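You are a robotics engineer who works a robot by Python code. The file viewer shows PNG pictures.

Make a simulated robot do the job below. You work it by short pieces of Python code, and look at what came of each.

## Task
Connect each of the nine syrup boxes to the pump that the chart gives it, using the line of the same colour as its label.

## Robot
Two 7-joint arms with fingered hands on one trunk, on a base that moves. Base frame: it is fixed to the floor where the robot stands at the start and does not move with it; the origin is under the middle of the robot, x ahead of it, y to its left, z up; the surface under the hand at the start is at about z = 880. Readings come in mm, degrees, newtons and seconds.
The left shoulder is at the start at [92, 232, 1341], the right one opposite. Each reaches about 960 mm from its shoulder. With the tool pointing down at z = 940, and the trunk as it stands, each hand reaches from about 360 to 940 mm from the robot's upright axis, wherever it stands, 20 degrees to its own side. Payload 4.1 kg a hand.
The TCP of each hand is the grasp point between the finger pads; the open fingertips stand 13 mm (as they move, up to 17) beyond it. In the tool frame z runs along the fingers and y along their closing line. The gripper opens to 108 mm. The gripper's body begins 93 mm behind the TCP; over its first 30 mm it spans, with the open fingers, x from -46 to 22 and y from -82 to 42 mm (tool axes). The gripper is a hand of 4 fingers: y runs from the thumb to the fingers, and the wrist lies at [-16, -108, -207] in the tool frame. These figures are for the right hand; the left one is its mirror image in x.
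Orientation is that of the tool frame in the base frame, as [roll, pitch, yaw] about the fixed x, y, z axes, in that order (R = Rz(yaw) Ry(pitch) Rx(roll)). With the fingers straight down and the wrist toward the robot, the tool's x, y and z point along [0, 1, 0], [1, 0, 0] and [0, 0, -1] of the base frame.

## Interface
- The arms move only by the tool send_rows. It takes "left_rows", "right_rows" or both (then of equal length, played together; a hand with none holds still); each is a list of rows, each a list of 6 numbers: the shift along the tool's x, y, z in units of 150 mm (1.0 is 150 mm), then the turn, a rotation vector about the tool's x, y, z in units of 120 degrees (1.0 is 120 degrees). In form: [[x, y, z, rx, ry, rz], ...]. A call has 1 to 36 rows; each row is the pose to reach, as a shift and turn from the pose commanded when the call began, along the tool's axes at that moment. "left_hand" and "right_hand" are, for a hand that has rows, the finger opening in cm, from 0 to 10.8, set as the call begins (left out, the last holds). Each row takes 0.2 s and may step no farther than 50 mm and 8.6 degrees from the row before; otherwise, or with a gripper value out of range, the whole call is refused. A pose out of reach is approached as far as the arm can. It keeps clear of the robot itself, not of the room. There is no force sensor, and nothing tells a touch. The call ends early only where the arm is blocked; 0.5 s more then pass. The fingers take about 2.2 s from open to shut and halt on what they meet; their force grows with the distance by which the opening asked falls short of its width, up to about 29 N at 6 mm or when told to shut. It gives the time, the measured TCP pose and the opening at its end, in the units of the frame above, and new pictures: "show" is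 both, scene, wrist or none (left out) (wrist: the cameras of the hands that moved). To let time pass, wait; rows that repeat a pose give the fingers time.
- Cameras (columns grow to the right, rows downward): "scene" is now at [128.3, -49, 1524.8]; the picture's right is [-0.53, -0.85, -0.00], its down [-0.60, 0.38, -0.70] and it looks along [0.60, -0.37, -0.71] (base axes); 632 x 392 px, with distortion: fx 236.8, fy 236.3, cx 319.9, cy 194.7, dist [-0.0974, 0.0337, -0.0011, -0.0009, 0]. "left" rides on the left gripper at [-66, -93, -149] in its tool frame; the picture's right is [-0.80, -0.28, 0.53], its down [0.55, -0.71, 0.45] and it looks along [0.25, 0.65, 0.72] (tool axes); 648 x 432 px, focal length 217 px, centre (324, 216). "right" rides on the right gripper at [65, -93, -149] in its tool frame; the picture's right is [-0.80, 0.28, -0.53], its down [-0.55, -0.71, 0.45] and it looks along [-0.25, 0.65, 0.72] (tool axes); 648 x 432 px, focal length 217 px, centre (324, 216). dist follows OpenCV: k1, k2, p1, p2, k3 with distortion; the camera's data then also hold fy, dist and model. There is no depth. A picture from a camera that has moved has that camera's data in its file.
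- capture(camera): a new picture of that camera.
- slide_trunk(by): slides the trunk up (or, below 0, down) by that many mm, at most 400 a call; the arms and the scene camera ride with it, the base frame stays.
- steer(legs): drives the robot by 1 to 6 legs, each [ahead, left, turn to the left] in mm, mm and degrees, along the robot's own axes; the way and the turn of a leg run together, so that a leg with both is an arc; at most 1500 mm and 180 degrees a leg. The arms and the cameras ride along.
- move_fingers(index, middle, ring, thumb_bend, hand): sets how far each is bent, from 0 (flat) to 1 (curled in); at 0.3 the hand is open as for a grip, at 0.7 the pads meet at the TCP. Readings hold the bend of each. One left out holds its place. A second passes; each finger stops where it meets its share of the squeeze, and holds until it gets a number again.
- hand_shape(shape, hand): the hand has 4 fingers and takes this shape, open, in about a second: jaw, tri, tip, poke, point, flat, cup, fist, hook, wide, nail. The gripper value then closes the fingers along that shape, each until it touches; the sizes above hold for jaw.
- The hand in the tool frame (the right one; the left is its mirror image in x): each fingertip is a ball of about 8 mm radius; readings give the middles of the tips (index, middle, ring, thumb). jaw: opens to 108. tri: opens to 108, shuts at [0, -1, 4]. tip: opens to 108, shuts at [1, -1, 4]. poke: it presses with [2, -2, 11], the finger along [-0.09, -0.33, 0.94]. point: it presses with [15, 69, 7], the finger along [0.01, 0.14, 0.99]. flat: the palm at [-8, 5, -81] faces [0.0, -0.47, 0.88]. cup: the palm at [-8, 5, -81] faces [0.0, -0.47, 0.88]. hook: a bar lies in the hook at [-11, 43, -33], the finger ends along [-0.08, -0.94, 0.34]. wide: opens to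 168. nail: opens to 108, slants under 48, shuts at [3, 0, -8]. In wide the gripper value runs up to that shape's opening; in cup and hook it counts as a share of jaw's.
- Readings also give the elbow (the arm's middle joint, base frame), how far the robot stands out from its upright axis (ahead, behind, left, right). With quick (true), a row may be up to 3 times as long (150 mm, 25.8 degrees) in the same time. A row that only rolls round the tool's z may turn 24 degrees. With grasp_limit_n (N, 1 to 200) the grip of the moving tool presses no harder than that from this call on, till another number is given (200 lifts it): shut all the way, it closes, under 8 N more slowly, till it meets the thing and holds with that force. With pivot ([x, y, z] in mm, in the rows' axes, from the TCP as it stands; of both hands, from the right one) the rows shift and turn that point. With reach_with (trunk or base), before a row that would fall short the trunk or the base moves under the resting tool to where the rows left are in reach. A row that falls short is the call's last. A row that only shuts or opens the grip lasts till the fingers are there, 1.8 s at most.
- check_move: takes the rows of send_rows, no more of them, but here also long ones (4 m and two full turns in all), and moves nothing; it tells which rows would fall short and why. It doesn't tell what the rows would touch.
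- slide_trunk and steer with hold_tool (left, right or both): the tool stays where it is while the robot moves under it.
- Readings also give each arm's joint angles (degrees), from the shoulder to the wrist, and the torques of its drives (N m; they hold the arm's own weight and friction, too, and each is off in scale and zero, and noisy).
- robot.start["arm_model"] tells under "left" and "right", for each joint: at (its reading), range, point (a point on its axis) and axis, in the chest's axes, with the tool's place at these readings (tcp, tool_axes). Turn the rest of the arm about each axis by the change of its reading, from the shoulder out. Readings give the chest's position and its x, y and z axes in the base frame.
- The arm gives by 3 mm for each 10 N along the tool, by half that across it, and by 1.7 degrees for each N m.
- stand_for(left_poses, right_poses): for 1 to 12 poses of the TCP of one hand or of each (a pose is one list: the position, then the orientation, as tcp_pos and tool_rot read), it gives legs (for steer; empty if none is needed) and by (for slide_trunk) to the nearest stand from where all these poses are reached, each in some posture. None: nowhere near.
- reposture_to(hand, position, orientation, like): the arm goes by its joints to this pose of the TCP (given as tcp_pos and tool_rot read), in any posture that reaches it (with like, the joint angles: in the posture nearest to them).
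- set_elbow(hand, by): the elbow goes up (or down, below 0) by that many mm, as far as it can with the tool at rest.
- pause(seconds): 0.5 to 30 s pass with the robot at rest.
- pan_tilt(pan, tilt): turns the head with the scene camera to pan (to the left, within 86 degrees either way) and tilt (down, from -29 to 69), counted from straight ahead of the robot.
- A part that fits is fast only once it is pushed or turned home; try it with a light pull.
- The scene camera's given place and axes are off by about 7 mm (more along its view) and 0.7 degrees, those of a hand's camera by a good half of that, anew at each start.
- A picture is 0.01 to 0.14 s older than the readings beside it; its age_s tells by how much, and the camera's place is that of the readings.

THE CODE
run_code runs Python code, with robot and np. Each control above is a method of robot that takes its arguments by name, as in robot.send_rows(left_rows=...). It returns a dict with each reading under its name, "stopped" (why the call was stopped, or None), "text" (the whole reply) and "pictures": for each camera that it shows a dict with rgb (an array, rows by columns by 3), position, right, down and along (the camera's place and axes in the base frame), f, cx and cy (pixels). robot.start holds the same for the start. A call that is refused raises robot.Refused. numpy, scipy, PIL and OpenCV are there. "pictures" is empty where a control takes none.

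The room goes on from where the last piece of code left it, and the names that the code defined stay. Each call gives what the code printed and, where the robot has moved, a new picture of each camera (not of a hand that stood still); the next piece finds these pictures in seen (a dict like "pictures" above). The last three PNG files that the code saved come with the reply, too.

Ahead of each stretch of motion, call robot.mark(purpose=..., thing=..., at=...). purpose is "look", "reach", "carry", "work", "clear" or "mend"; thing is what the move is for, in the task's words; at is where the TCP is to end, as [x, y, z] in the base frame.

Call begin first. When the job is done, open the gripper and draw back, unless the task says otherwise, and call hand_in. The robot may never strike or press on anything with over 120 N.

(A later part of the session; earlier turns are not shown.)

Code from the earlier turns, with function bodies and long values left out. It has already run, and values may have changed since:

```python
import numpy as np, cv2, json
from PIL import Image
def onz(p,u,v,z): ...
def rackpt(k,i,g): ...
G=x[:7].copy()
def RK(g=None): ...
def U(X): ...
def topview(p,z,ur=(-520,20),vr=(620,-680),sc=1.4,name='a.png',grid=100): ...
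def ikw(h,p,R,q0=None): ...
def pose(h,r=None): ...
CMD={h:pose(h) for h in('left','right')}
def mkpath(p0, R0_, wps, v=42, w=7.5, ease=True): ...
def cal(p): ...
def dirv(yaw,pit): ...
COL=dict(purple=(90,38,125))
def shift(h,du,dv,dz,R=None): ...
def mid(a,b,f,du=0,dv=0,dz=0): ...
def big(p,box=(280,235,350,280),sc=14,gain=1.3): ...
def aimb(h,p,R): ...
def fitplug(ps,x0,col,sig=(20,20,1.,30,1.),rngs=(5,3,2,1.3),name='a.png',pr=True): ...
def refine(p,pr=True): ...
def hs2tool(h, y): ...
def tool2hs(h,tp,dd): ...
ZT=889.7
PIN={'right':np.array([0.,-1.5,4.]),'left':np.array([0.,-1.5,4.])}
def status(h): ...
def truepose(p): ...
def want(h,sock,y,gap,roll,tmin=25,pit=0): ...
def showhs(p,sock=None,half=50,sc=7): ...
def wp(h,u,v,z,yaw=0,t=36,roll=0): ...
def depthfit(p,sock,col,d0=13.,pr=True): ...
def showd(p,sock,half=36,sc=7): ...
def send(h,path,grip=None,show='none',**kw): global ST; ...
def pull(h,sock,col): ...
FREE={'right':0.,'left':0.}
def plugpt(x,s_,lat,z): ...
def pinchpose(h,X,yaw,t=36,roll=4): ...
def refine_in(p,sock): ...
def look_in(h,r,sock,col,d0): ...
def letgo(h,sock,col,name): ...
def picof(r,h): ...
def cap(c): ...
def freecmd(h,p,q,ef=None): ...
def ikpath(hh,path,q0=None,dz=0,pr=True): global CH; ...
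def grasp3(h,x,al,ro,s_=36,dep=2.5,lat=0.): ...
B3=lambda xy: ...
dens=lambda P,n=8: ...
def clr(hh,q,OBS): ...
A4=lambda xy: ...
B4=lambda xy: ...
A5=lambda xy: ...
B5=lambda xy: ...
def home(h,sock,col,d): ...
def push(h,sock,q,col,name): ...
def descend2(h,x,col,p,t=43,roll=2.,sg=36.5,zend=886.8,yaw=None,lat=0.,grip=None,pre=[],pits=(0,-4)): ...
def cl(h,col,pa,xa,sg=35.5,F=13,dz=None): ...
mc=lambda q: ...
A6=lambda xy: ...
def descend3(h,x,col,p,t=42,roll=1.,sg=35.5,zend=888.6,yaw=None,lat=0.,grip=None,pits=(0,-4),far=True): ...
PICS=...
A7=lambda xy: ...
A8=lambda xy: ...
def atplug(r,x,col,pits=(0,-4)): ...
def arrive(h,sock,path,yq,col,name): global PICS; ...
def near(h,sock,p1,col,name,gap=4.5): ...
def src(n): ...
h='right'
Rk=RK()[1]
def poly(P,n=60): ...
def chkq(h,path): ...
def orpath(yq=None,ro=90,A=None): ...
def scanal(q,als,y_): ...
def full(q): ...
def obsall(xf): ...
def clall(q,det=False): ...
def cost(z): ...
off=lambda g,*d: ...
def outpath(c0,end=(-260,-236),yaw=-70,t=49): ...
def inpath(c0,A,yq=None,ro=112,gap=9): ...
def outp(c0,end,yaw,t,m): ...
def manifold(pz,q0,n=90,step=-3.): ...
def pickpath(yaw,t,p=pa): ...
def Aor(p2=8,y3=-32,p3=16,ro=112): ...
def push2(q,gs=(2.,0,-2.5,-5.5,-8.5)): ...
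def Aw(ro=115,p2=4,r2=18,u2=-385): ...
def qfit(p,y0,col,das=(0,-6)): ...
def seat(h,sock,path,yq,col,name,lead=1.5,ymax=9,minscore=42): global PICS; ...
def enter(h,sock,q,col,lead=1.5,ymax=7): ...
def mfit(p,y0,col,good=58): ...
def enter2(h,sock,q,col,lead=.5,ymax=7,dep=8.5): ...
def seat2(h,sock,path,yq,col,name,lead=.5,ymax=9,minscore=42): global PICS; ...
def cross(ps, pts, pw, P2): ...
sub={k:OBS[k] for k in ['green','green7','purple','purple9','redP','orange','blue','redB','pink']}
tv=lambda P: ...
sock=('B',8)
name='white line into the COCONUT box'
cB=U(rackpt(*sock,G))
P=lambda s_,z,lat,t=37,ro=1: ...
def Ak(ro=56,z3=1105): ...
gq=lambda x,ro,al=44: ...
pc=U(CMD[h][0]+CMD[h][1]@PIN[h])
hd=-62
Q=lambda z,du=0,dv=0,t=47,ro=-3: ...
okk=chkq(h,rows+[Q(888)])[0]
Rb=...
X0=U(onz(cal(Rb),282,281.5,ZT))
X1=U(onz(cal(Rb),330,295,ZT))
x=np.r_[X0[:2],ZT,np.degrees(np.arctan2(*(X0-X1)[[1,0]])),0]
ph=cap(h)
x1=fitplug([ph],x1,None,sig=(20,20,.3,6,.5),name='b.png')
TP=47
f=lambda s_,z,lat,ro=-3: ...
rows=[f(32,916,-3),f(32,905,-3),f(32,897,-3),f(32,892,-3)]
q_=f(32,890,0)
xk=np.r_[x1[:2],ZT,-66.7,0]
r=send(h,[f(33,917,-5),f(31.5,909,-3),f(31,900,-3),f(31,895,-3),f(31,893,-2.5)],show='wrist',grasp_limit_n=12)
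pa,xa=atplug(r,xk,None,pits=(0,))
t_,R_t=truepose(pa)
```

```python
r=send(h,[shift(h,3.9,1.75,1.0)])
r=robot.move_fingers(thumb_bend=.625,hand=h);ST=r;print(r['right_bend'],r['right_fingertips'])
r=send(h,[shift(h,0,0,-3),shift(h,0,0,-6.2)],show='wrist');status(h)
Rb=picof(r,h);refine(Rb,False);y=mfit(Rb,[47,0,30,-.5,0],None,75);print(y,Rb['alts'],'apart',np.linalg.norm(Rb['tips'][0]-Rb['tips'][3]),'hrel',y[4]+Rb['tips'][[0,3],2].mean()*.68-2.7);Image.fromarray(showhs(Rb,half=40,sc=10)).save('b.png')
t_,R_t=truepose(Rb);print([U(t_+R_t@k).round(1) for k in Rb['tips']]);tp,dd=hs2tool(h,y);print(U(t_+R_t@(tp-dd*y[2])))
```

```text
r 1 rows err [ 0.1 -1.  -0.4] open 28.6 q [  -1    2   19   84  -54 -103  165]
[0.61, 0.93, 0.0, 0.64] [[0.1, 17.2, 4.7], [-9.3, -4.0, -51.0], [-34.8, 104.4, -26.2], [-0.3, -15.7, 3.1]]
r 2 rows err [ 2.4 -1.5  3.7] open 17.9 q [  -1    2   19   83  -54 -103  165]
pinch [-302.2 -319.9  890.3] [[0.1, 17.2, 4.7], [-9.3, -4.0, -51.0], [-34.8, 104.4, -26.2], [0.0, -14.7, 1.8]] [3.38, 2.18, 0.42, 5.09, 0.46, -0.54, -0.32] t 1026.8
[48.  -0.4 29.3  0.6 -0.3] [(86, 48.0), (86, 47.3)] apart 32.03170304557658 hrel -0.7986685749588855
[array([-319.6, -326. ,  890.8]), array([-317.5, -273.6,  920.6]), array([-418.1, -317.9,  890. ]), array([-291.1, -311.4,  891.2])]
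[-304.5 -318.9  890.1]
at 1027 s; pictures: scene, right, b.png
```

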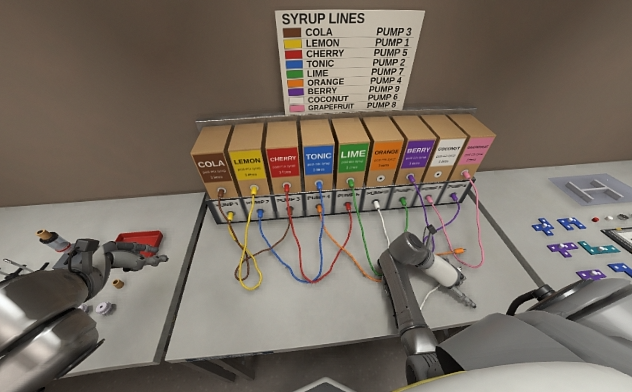

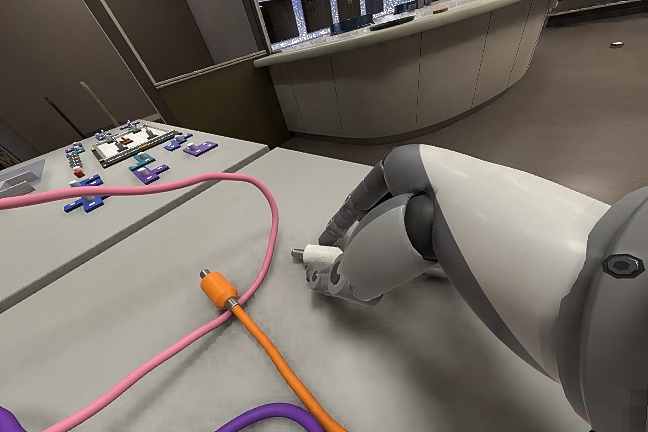

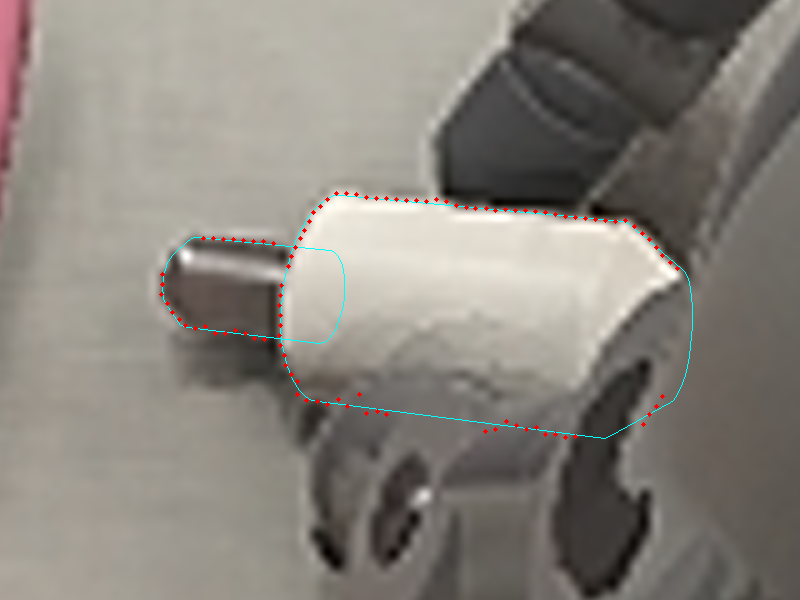

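```python
r=send(h,[shift(h,0,0,-1.2)])
r=robot.move_fingers(thumb_bend=.69,hand=h);ST=r;print(r['right_bend'],r['right_fingertips'])
Rb=cap(h);refine(Rb,False);y=mfit(Rb,y,None,75);ap_=np.linalg.norm(Rb['tips'][0]-Rb['tips'][3]);print(y,Rb['alts'],'apart',ap_,'hrel',y[4]+Rb['tips'][[0,3],2].mean()*.68-2.7);Image.fromarray(showhs(Rb,half=40,sc=10)).save('a.png')
if ap_<31.3:
    robot.mark(purpose='carry',thing=name,at=list(map(float,gq([*cB,0,0],56)[0])))
    bk=-dirv(-66,0)@Rk
    r=send(h,[shift(h,*(bk*k+[0,0,z_])) for k,z_ in ((0,5),(1,13),(3,23),(4,30))],show='wrist');status(h)
    Rb=picof(r,h);refine(Rb,False);y=mfit(Rb,y,None,75);print(y,Rb['alts'],'apart',np.linalg.norm(Rb['tips'][0]-Rb['tips'][3]),'hrel',y[4]+Rb['tips'][[0,3],2].mean()*.68-2.7);Image.fromarray(showhs(Rb,half=40,sc=10)).save('b.png')
```

```text
r 1 rows err [ 2.7 -1.5  4.6] open 17.6 q [  -1    2   19   83  -54 -102  166]
[0.59, 0.93, 0.0, 0.68] [[0.1, 17.9, 5.5], [-9.3, -4.0, -51.0], [-34.8, 104.4, -26.2], [-0.1, -12.5, 2.5]]
[47.9 -0.5 30.   2.1 -0. ] [(85, 47.9), (81, 47.8)] apart 30.548322376196044 hrel -0.011127904088301666
r 4 rows err [ 0.3  0.7 -0. ] open 15.8 q [  -2    2   18   88  -54 -106  162]
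pinch [-305.9 -314.   915.4] [[0.1, 17.9, 5.5], [-9.3, -4.0, -51.0], [-34.8, 104.4, -26.2], [-0.4, -11.9, 4.4]] [4.26, 4.09, -0.47, 7.56, -1.12, -0.37, 0.14] t 1029.5
[44.   2.  31.1  2.6 -1.9] [(49, 46.9), (45, 46.8), (36, 50.3), (74, 44.0), (55, 46.8), (32, 46.0), (74, 44.7), (70, 43.0)] apart 29.824486584013478 hrel -1.2380131633894147
at 1030 s; pictures: scene, right, a.png, b.png
```

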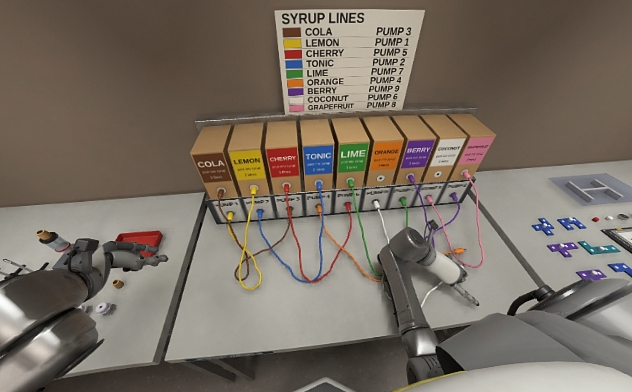

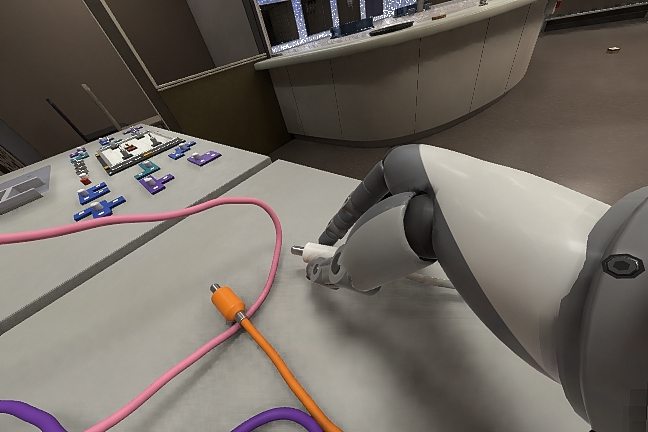

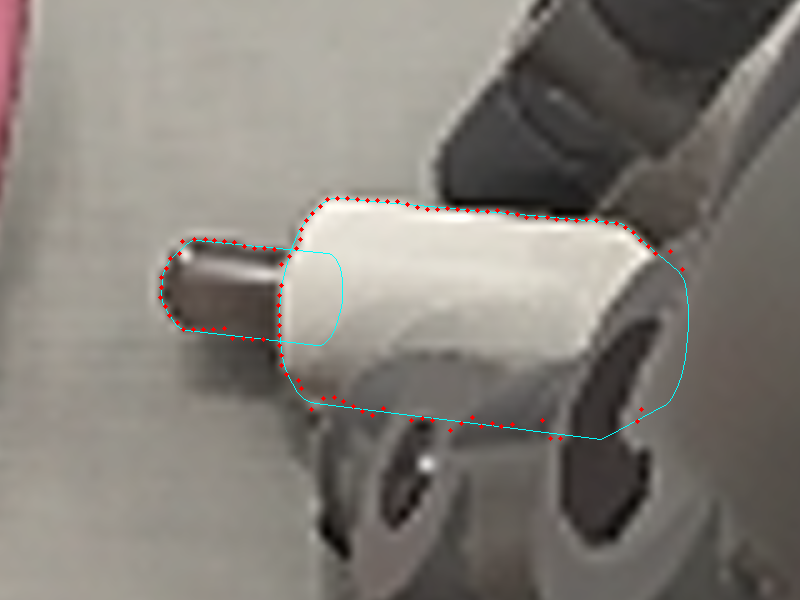

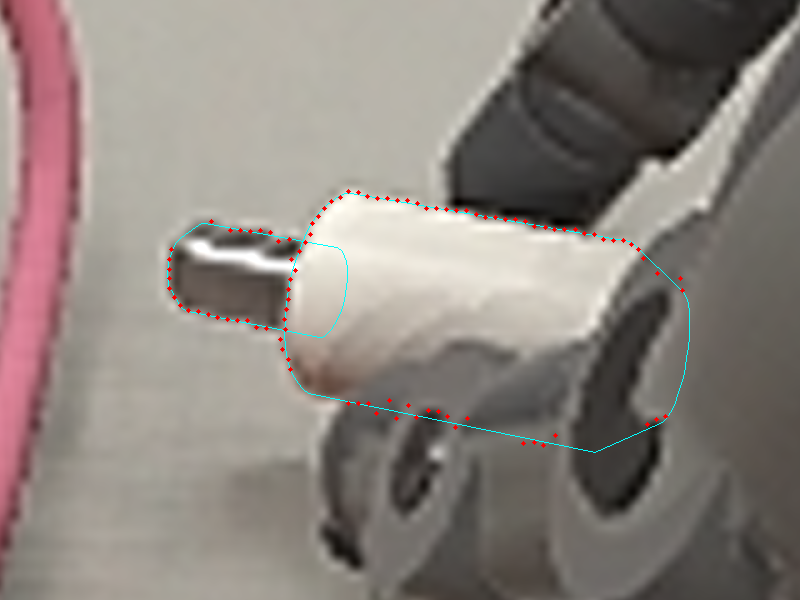

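```python
r=send(h,[shift(h,0,0,.5)],grasp_limit_n=17)
for k in range(4):
    r=robot.move_fingers(ring=.745,hand=h);ST=r;print(r['right_bend'],r['right_fingertips'],r['time_s'])
    if r['right_bend'][2]>=.62: break
Rb=cap(h);refine(Rb,False);y=mfit(Rb,y,None,70);print(y,Rb['alts'],'apart',np.linalg.norm(Rb['tips'][0]-Rb['tips'][3]),'hrel',y[4]+Rb['tips'][[0,3],2].mean()*.68-2.7);Image.fromarray(showhs(Rb,half=40,sc=10)).save('b.png')
tp,dd=hs2tool(h,y);rt=np.array(r['right_fingertips'][2]);e=rt-tp;s_=-(e@dd);print('ring along',s_,'offset from axis',e+s_*dd,np.linalg.norm(e+s_*dd))
```

```text
r 1 rows err [1.9 0.2 1.3] open 15.6 q [  -2    2   18   88  -54 -106  162]
[0.57, 0.93, 0.22, 0.7] [[0.5, 19.7, 6.8], [-9.3, -4.0, -51.0], [-31.7, 75.0, -3.5], [-0.4, -11.9, 4.4]] 1032.2
[0.57, 0.93, 0.47, 0.7] [[-1.3, 18.2, 6.8], [-9.3, -4.0, -51.0], [-29.0, 37.0, 3.6], [0.2, -11.6, 3.6]] 1033.3
[0.57, 0.93, 0.71, 0.7] [[-1.3, 18.2, 6.8], [-9.3, -4.0, -51.0], [-27.9, 7.6, -3.0], [0.2, -11.6, 3.6]] 1034.5
[45.1  1.7 31.4  3.  -2.6] [(77, 45.6), (78, 45.1)] apart 30.008832033253142 hrel -1.7370360289187343
ring along 55.959025124842725 offset from axis [-8.8  5.3  8.5] 13.354568344434444
at 1035 s; pictures: scene, b.png
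```

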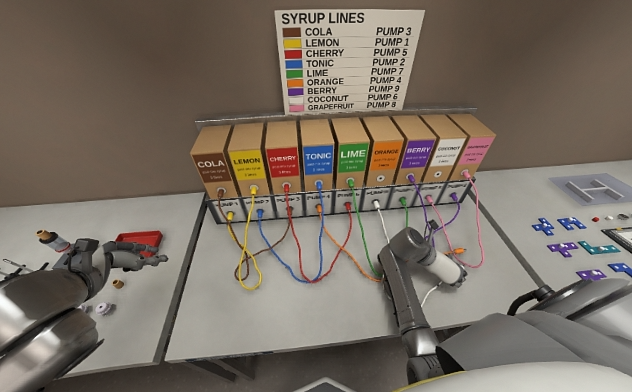

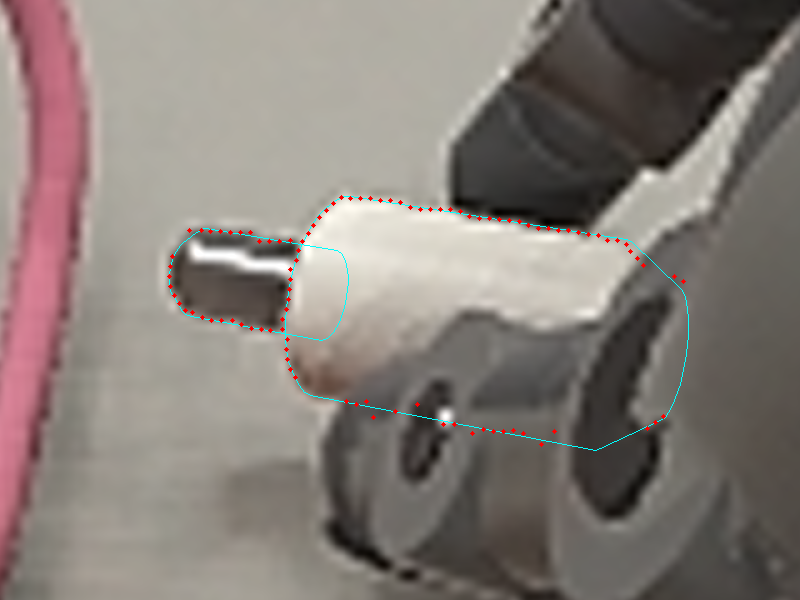

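```python
yq=y+[-2,0,0,0,0]
gq=lambda x,ro,al=44:grasp3(h,np.array(x,float),al,ro,31.4,-2.5,3.)
def Ak(ro=56): return [([-288,-340,975,-52,0],10),([-220,-350,1060,-28,4],34),([-125,-341,1083,-8,4],ro-4),([-45,-336,1065,0,1],ro)]
path=inpath(CMD[h],Ak(58),yq,58,10);okk=chkq(h,path+[aimb(h,*want(h,sock,yq,-18,58))]);print(len(path),okk,min(mc(q_) for q_ in path))
if okk[0]:
    d,p3=seat2(h,sock,path,yq,None,name);print(d)
    Image.fromarray(np.hstack([showhs(p,sock,half=36,sc=7) for p in PICS[:2]])).save('a.png')
    Image.fromarray(showd(p3,sock,sc=9) if p3.get('insock') else showhs(p3,sock,half=36,sc=10)).save('c.png')
```

```text
15 (True, 'every row is in reach') 32
r 15 rows err [-1.8  0.6  0.3] open 15.6 q [  5  36  35  92  46 -84 113]
t 1038.6 y [43.9  1.9 31.7  2.8 -2.7] score [(73, 43.9), (73, 43.7)] tip off [-11.2   2.7  -2.8] [ 0.5 -0.6]
[0.57, 0.93, 0.71, 0.7] [[-0.2, 19.0, 7.0], [-9.3, -4.0, -51.0], [-26.4, 5.8, -4.3], [0.0, -12.0, 4.2]]
r 2 rows err [-0.  -0.5 -0.9] open 15.6 q [  7  37  34  91  46 -84 113]
t 1039.5 y [43.   1.4 31.4  2.9 -2.6] score [(70, 43.0), (63, 31.9)] tip off [-3.3 -1.7  1.2] [-0.1  0.2]
r 5 rows err [-1.  -1.2  1.2] open 14.5 q [  8  38  33  89  46 -83 113]
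   depth ('B', 8) [ 4.7  0.4  0.1 -1.  -1.3] sd 0.51 score 35
   torq6 0.75
[[0.5, 17.8, 7.4], [-9.3, -4.0, -51.0], [-27.9, 2.2, -5.9], [0.5, -10.6, 4.2]]
4.705073784538914
at 1041 s; pictures: scene, right, a.png, c.png
```

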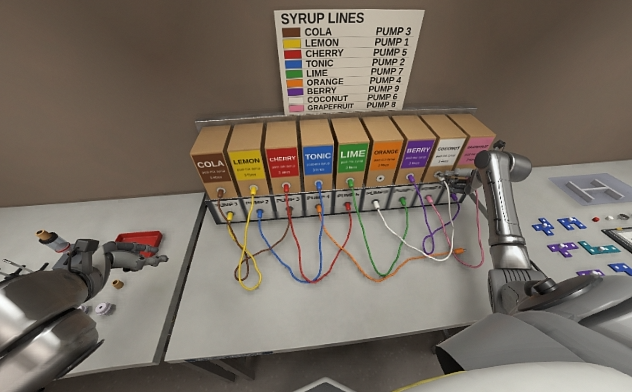

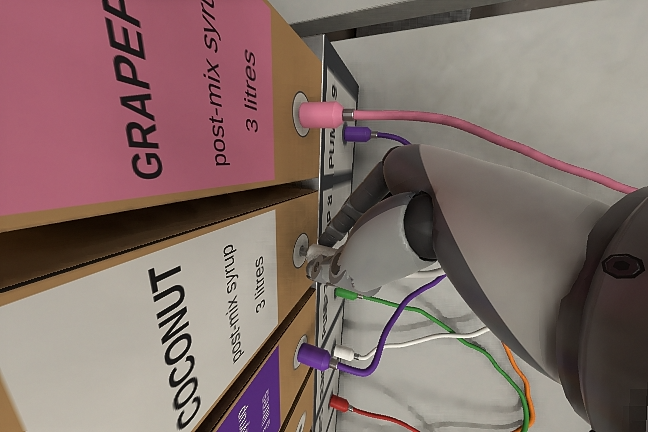

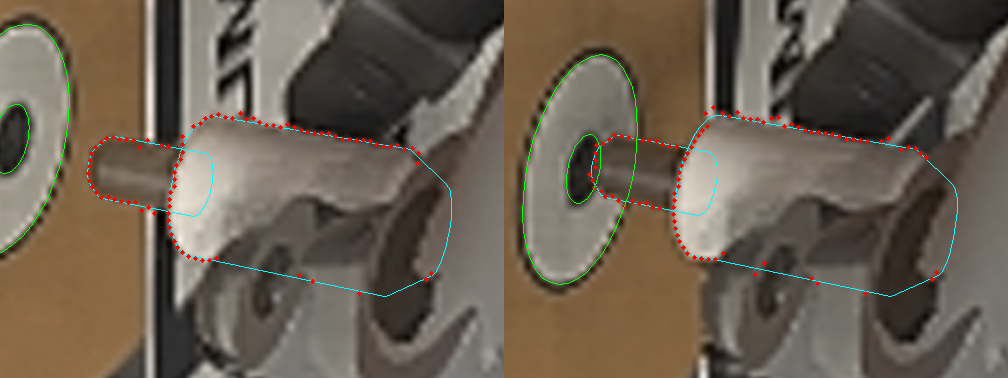

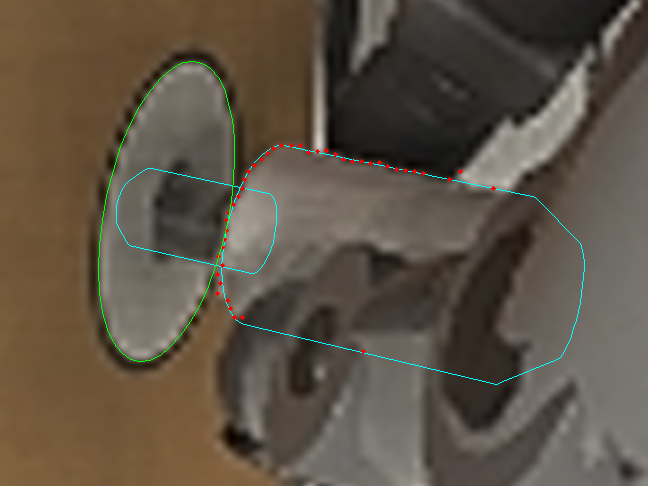

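```python
def inh(p):
    tp,dd=p['dz'][1];t_,R_=truepose(p);yy=tool2hs(h,R_.T@(tp-t_),R_.T@dd);e=(t_+R_@p['tips'][[0,3]].mean(0)-rackpt(*sock,G))@Rk;print('in hand',yy,'pinch centre rel socket',e,'apart',round(np.linalg.norm(p['tips'][0]-p['tips'][3]),1));return yy,e
yy,e=inh(p3)
R_=CMD[h][1];al=np.radians(44);upv=(R_@np.array([np.sin(al),0,-np.cos(al)]))@Rk;upv[0]=0;upv/=np.linalg.norm(upv);yv=R_[:,1]@Rk;yv[0]=0;yv/=np.linalg.norm(yv);print(upv,yv)
c1=-upv[1:]*1.0
r=send(h,[shift(h,1.5,*(c1*.6)),shift(h,3,*c1),shift(h,4.5,*c1)],show='wrist');p3,d=look_in(h,r,sock,None,(4,8));yy,e=inh(p3)
Image.fromarray(showd(p3,sock,sc=9)).save('c.png')
```

```text
in hand [43.1  3.2 28.1  3.6 -4.1] pinch centre rel socket [-21.8  -1.9   2.3] apart 28.6
[ 0.  -0.8  0.5] [ 0.  -0.5 -0.8]
r 3 rows err [-1.2 -2.6  1.6] open 15.4 q [  9  38  33  88  46 -83 113]
   depth ('B', 8) [ 5.   0.6  0.5  0.6 -2.5] sd 0.41 score 29
   torq6 1.11
in hand [45.1  3.5 24.1  2.9 -2.5] pinch centre rel socket [-17.6  -0.8   2.2] apart 30.2
at 1042 s; pictures: scene, right, c.png
```

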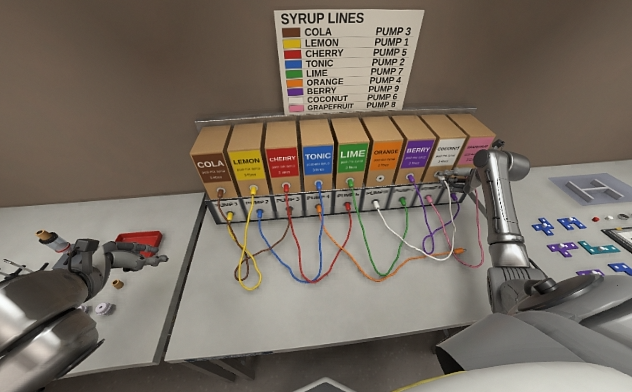

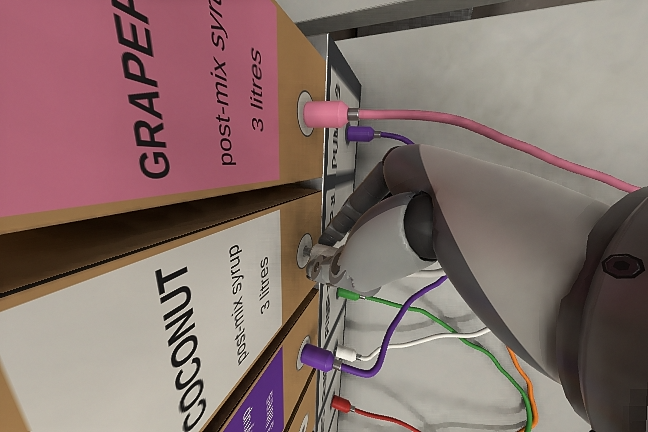

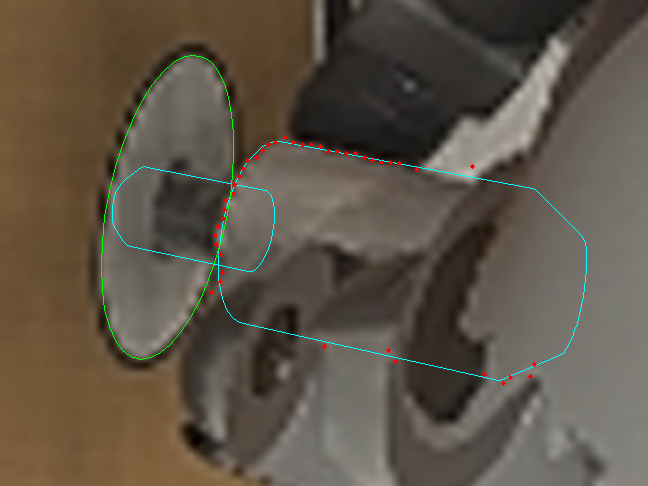

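```python
r=send(h,[shift(h,-1,*(-upv[1:]*1.6))],grasp_limit_n=15)
r=robot.move_fingers(thumb_bend=.715,hand=h);ST=r;print(r['right_bend'],r['right_fingertips'])
p4=cap(h);refine_in(p4,sock);d=depthfit(p4,sock,None,(5,));p4['insock']=True;yy,e=inh(p4)
c1=np.clip(-e[1:]-upv[1:]*.5,-4,4)*.9;print(c1)
r=send(h,[shift(h,.5,*c1),shift(h,2,*c1),shift(h,3.7,*c1),shift(h,5.5,*c1)],show='wrist');p3,d=look_in(h,r,sock,None,(4,8));yy,e=inh(p3);print(r['right_fingertips'])
Image.fromarray(showd(p3,sock,sc=9)).save('c.png')
```

```text
r 1 rows err [-0.7 -1.5  1.8] open 15.5 q [  9  38  33  88  46 -83 113]
[0.55, 0.93, 0.73, 0.71] [[-0.8, 20.7, 7.5], [-9.3, -4.0, -51.0], [-27.7, 0.6, -5.7], [0.4, -6.6, 2.7]]
   depth ('B', 8) [ 3.8  0.1  0.3  0.1 -3.1] sd 0.45 score 21
in hand [45.   4.4 23.2  4.3  0.2] pinch centre rel socket [-18.7  -0.4  -1.5] apart 27.7
[0.7 1.1]
r 4 rows err [-2.3 -0.8  2.3] open 13.0 q [  9  38  33  87  46 -83 113]
   depth ('B', 8) [ 8.2  0.3  0.2  0.6 -0.9] sd 0.42 score 24
   torq6 1.03
in hand [44.2  2.2 22.8  5.6  0.4] pinch centre rel socket [-13.6   0.7  -1.7] apart 27.1
[[-1.3, 20.4, 8.3], [-9.3, -4.0, -51.0], [-27.7, 0.6, -5.7], [1.1, -6.0, 2.8]]
at 1045 s; pictures: scene, right, c.png
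```

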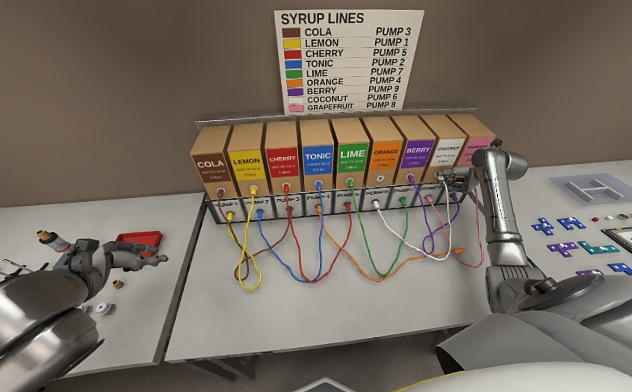

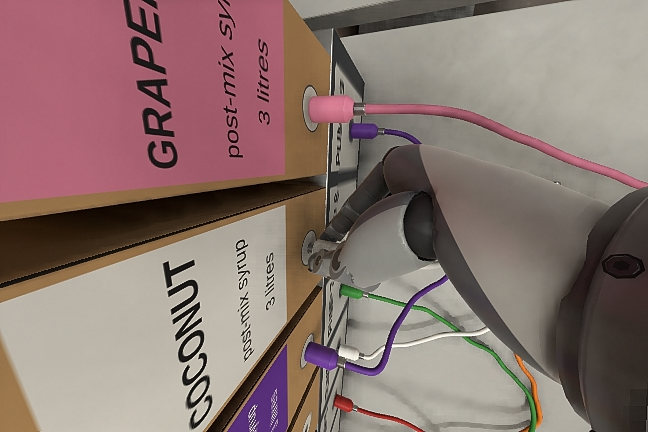

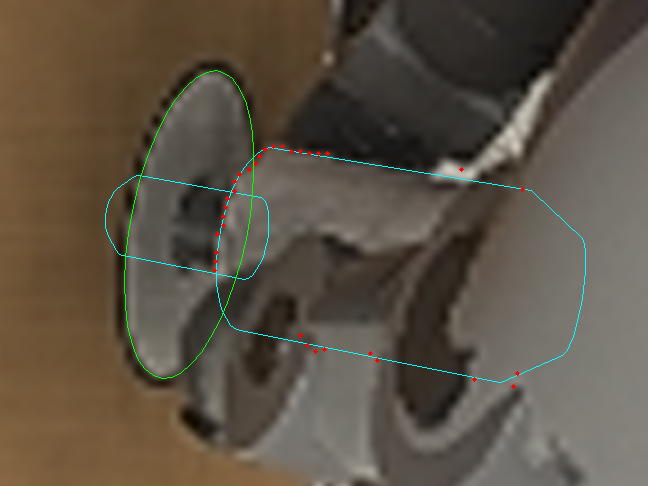

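```python
for sk,cc in ((('B',9),COL['pink']),(('B',7),COL['purple'])):
    qq=dict(p3);refine_in(qq,sk);depthfit(qq,sk,cc)
r=send(h,[shift(h,1.2,0,0),shift(h,2.4,0,0)],show='wrist');p3,d=look_in(h,r,sock,None,(8,10));yy,e=inh(p3)
dy=yv*4
rows=[shift(h,-3,*(dy[1:]*.7)),shift(h,-7,*(dy[1:]+upv[1:]*8)),shift(h,-12,*(dy[1:]+upv[1:]*21)),shift(h,-14,*(dy[1:]+upv[1:]*31))];print([clr(h,q_,sub)['pink'] for q_ in rows])
Image.fromarray(showd(p3,sock,sc=9)).save('c.png')
```

```text
depth ('B', 9) [14.   0.  -0.5 -1.2  5.4] sd 0.2 score 58
   depth ('B', 7) [14.3  0.3  0.1  0.2 -0.2] sd 0.24 score 71
r 2 rows err [-3.5 -2.1  2.9] open 13.3 q [ 10  38  33  87  46 -82 113]
   depth ('B', 8) [ 8.8 -0.3 -0.1  0.7 -0.7] sd 0.39 score 28
   torq6 1.68
in hand [44.3  1.8 23.1  6.8 -1.3] pinch centre rel socket [-13.3  -0.7  -0.1] apart 27.1
[(31, 9), (28, 8), (19, 8), (15, 8)]
at 1046 s; pictures: scene, c.png
```

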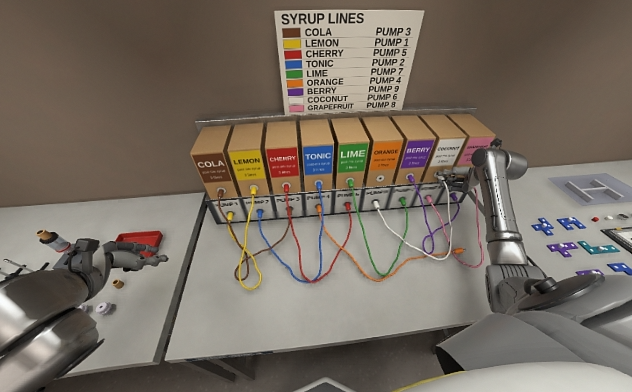

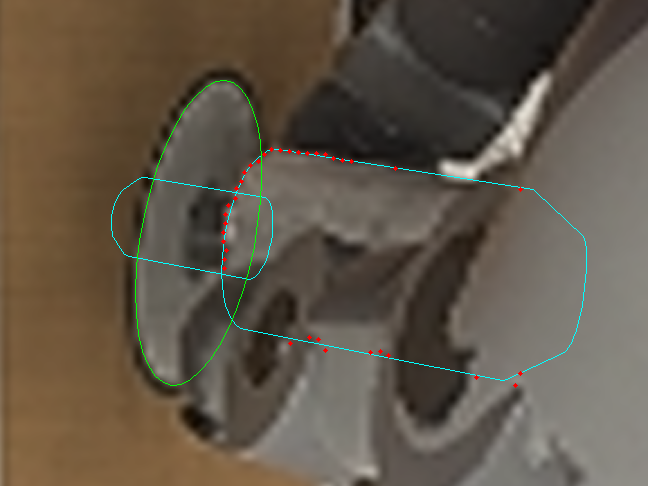

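```python
dy=yv*5
robot.mark(purpose='work',thing=name,at=list(map(float,shift(h,-14,0,0)[0])))
r=send(h,[shift(h,-2,0,0)])
r=robot.move_fingers(thumb_bend=.56,ring=.48,hand='right');ST=r;print(r['right_bend'],r['right_fingertips'])
r=send(h,[shift(h,-1,*(dy[1:]*.8)),shift(h,-5,*(dy[1:]+upv[1:]*8)),shift(h,-10,*(dy[1:]+upv[1:]*21)),shift(h,-12,*(dy[1:]+upv[1:]*31))],show='wrist');p4,d=look_in(h,r,sock,None,(8,5));print(r['right_bend']);yy,e=inh(p4)
Image.fromarray(showd(p4,sock,sc=9)).save('a.png')
if d>5 and r['right_bend'][2]<.6:
    r=send(h,[CMD[h]]*2,grip=3.3,grasp_limit_n=200);print(r['right_shape'],r['right_bend'])
    if r['right_bend'][2]>.9:
        tgt=aimb(h,*grasp3(h,np.array([*(cB+[d,0,0]),0,1.5]),43,56,35,1.2));tgt=off(tgt,0,-1,-1)
        r=send(h,[mid(CMD[h],tgt,.35),mid(CMD[h],tgt,.75),mid(CMD[h],tgt,.95),tgt],show='wrist');p4,d=look_in(h,r,sock,None,(8,5));FREE[h]=((pose(h)[0]-CMD[h][0])@Rk)[0];yy,e=inh(p4)
        Image.fromarray(showd(p4,sock,sc=9)).save('b.png')
```

```text
r 1 rows err [-1.6 -1.9  2.8] open 13.3 q [ 10  38  33  87  46 -82 113]
[0.54, 0.93, 0.49, 0.59] [[-1.3, 20.4, 8.3], [-9.3, -4.0, -51.0], [-26.7, 36.4, 1.0], [-2.2, -27.3, 4.0]]
r 4 rows err [-1.  -1.6  1.8] open 31.2 q [  8  40  35  86  48 -84 111]
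   depth ('B', 8) [7.9 0.2 0.2 1.9 0.9] sd 0.38 score 41
   torq6 0.77
[0.55, 0.93, 0.48, 0.56]
in hand [ 44.3  -0.2  34.4   0.7 -32. ] pinch centre rel socket [-25.4 -24.2  20.1] apart 46.6
r 2 rows err [-0.6 -1.4  1.5] open 31.5 q [  8  40  35  86  48 -84 111]
tip [0.58, 0.93, 0.95, 0.58]
r 4 rows err [ 1.  -2.8  1.9] open 31.5 q [  7  37  33  90  44 -82 113]
   depth ('B', 8) [ 7.5  0.2  0.2  1.8 -0.9] sd 0.36 score 78
   torq6 0.75
in hand [45.9  1.1 34.1 -1.6  2.2] pinch centre rel socket [-27.6   0.5  -1.6] apart 49.4
at 1052 s; pictures: scene, right, a.png, b.png
```

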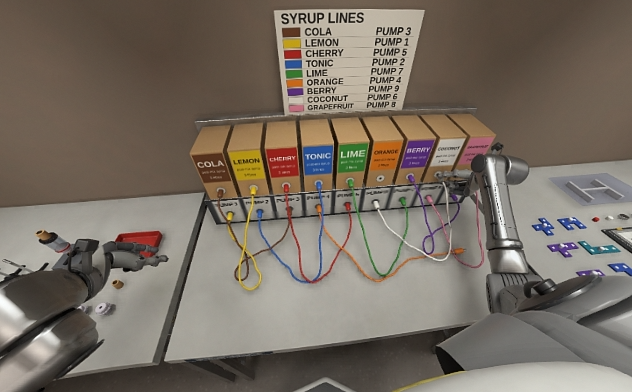

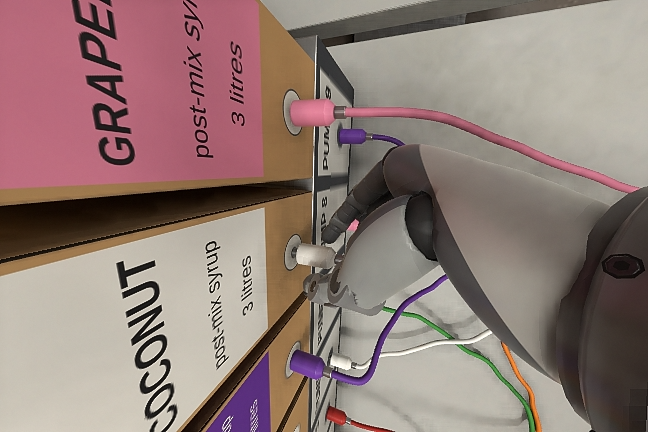

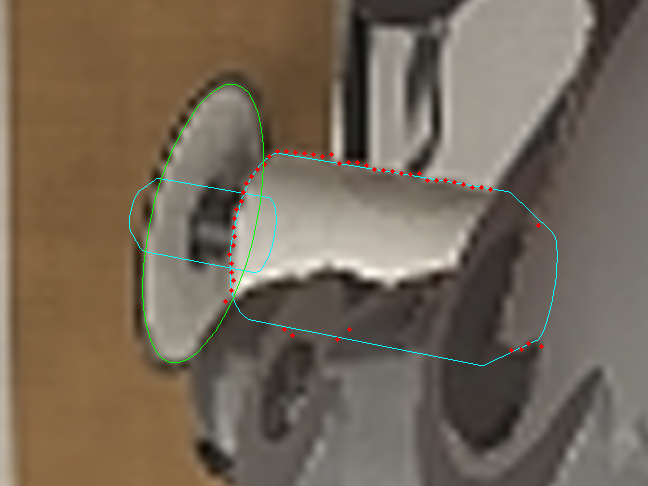

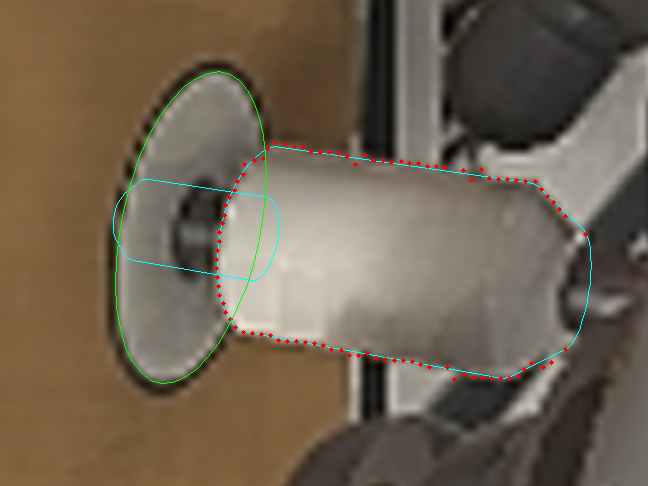

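```python
def press(col,c0=(0,0),dmin=13.0):
    robot.mark(purpose='work',thing=name,at=list(map(float,shift(h,7,*c0)[0])))
    c=shift(h,-.5,*c0)
    r=send(h,[c]*4,grip=0,grasp_limit_n=13,show='wrist');p4,d=look_in(h,r,sock,col,(7,));yy,e=inh(p4);tips=p4['tips']
    if not(26<np.linalg.norm(tips[0]-tips[3])<35 and np.hypot(e[1],e[2])<4.5): return p4,d
    c1=np.clip(-e[1:]*.5+[.3,-.2],-1.5,1.5);L=14.5-d+7
    r=send(h,[shift(h,k*L,*c1) for k in (.07,.26,.48,.71,.9,1)],grasp_limit_n=22,show='wrist');p4,d=look_in(h,r,sock,col,(8,13));inh(p4)
    return p4,d
p4,d=press(None,(-.3,1.3))
Image.fromarray(showd(p4,sock,sc=9)).save('a.png')
if d>13:
    ok=pull(h,sock,None);print(ok);Image.fromarray(showd(PICS[-1],sock,sc=9)).save('b.png')
```

```text
r 4 rows err [ 1.6 -1.3  0.6] open 12.9 q [  7  36  33  90  44 -82 113]
   depth ('B', 8) [ 7.9  0.2  0.1  0.6 -0.8] sd 0.43 score 68
   torq6 1.01
in hand [44.7  1.6 34.7 -1.9  3.2] pinch centre rel socket [-26.5   1.6  -1.9] apart 28.9
r 6 rows err [-6.  -1.9  1. ] open 11.4 q [  9  37  32  88  43 -82 113]
   depth ('B', 8) [14.   0.2 -0.2  3.  -0.1] sd 0.37 score 59
   torq6 3.95
in hand [46.2 -0.5 34.5 -0.8  0.7] pinch centre rel socket [-20.2  -1.3  -0.5] apart 27.3
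r 2 rows err [ 2.3 -1.2  1.5] open 10.1 q [  8  37  32  90  44 -82 114]
   depth ('B', 8) [13.9  0.3  0.3  1.5 -0.5] sd 0.42 score 56
   torq6 0.3
True
at 1056 s; pictures: scene, right, a.png, b.png
```

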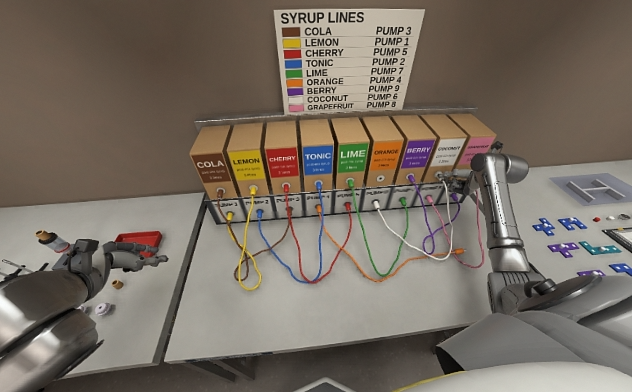

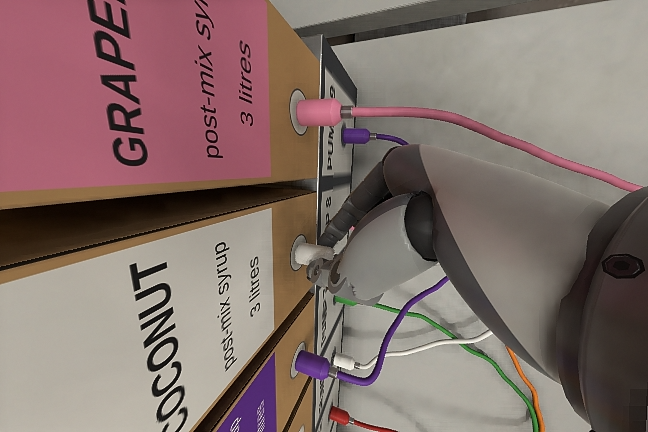

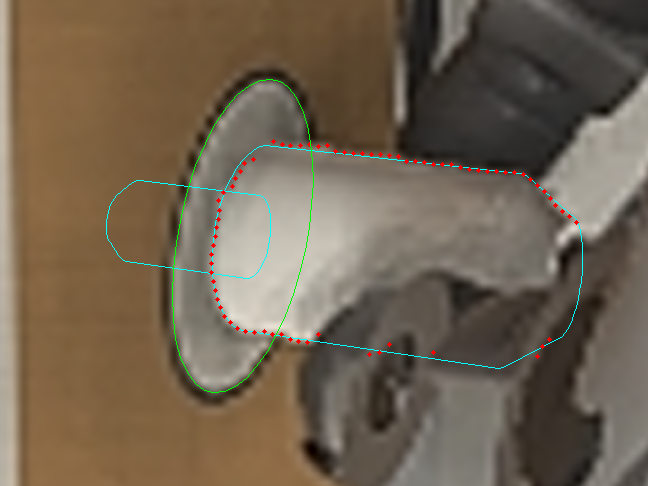

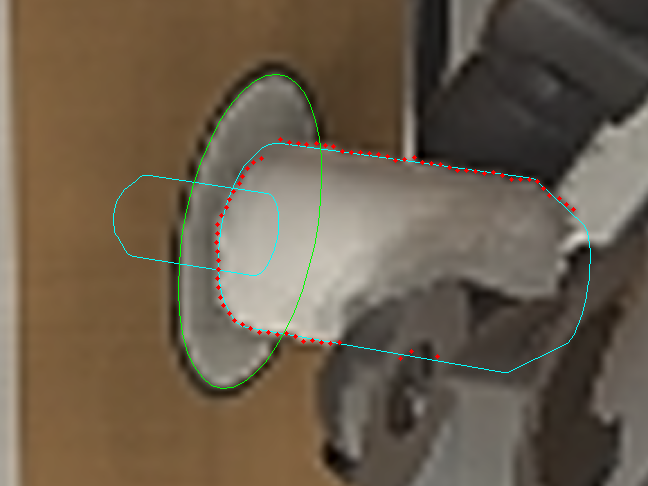

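```python
p5,d=letgo(h,sock,None,name)
ps=cap('scene')
topview(cal(ps),886,ur=(-470,20),vr=(200,-580),sc=1.6,name='a.png')
Image.fromarray(big(ps,(320,150,500,300),7,1.1)).save('b.png')
```

```text
r 5 rows err [-0.4 -0.6  3.7] open 30.0 q [  7  39  34  89  46 -84 113]
   depth ('B', 8) [13.7  0.4  0.   1.6 -0.2] sd 0.44 score 49
at 1057 s; pictures: scene, right, c.png, a.png, b.png
```

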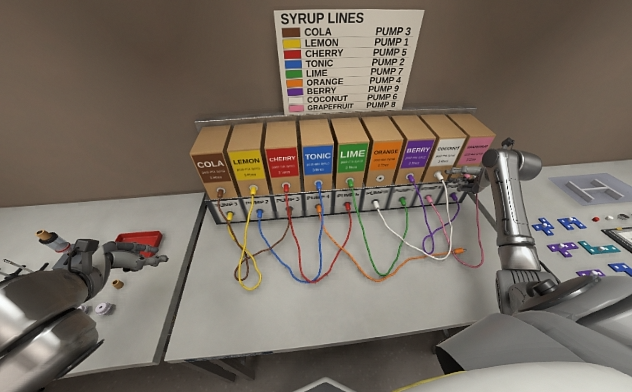

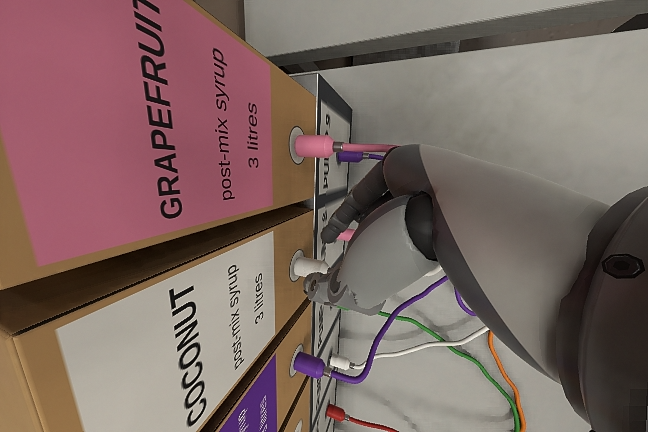

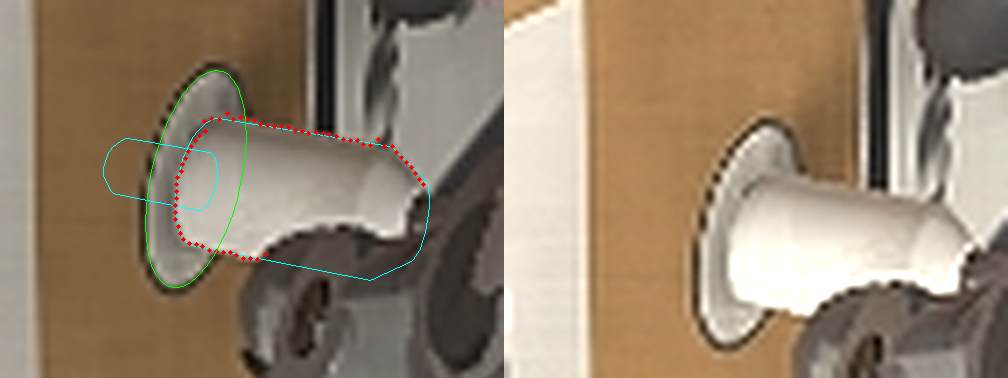

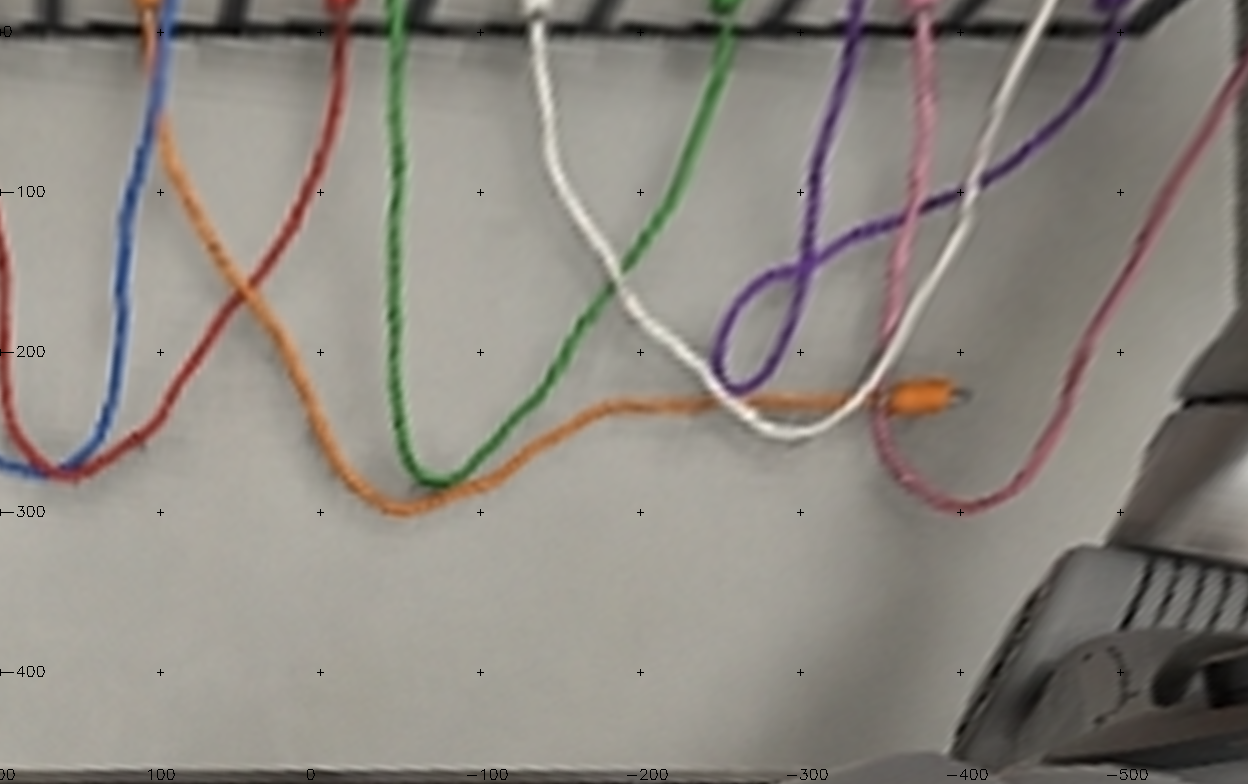

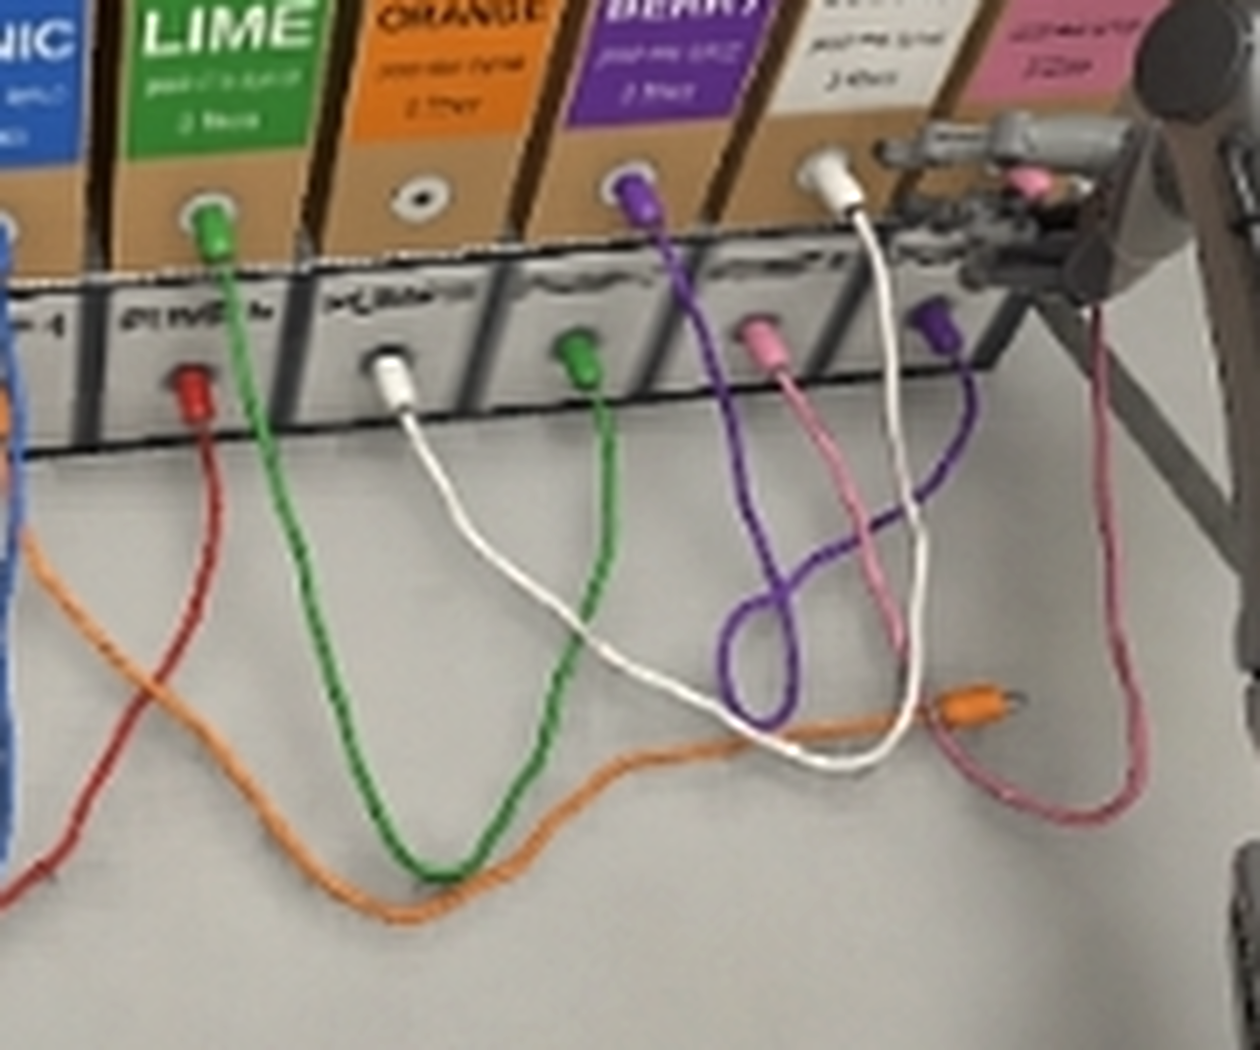

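```python
CH=np.array(ST['chest position'])
vs_=[-100,-170,-240,-290,-340,-390]
for t_ in (44,47):
  print('t',t_,vs_)
  for u_ in (-300,-330,-360,-390,-420):
    row=[]
    for v_ in vs_:
        q0=[-15,0,10,105,-30,-70,110];last=None
        for yaw in range(10,-150,-5):
            q_,e,m=ikw(h,*wp(h,u_,v_,890,yaw,t_,-3),list(q0))
            if e>1. or m<2.5: break
            q0=q_;last=(yaw,int(q_[2]))
        row.append(last)
    print(u_,row)
print(robot.start['arm_model']['right']['range'])
print(RK()[0],Rk[:,0],U(CH))
```

```text
t 44 [-100, -170, -240, -290, -340, -390]
-300 [(-50, 8), (-60, 25), (-85, 65), (-90, 72), (-95, 77), (-95, 77)]
-330 [(-50, 4), (-55, 16), (-90, 69), (-95, 77), (-100, 81), (-100, 81)]
-360 [(-50, 1), (-55, 13), (-65, 33), (-100, 81), (-100, 82), (-105, 85)]
-390 [(-50, -2), (-55, 9), (-60, 25), (-65, 39), (-105, 87), (-20, 57)]
-420 [(-50, -5), None, (10, 20), (5, 28), (-5, 39), (-15, 54)]
t 47 [-100, -170, -240, -290, -340, -390]
-300 [(-50, 7), (-65, 28), (-80, 55), (-85, 65), (-90, 72), (-90, 73)]
-330 [(-50, 3), (-60, 19), (-85, 60), (-90, 70), (-95, 76), (-20, 66)]
-360 [(-50, 0), (-55, 11), (-65, 31), (0, 33), (-10, 46), (-15, 59)]
-390 [(-50, -3), None, (10, 22), (5, 30), (-5, 42), (-15, 58)]
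-420 [(-45, -10), None, None, (5, 30), (0, 39), (-10, 53)]
[[-66.0, 170.0], [-23.0, 147.0], [-147.0, 147.0], [2.0, 144.0], [-164.0, 164.0], [-115.0, 115.0], [-172.0, 172.0]]
[ 681.4 -359.9    0. ] [ 1.  -0.3 -0. ] [-749.2  166.5 1417.7]
at 1057 s; pictures: none, as the robot has not moved
```

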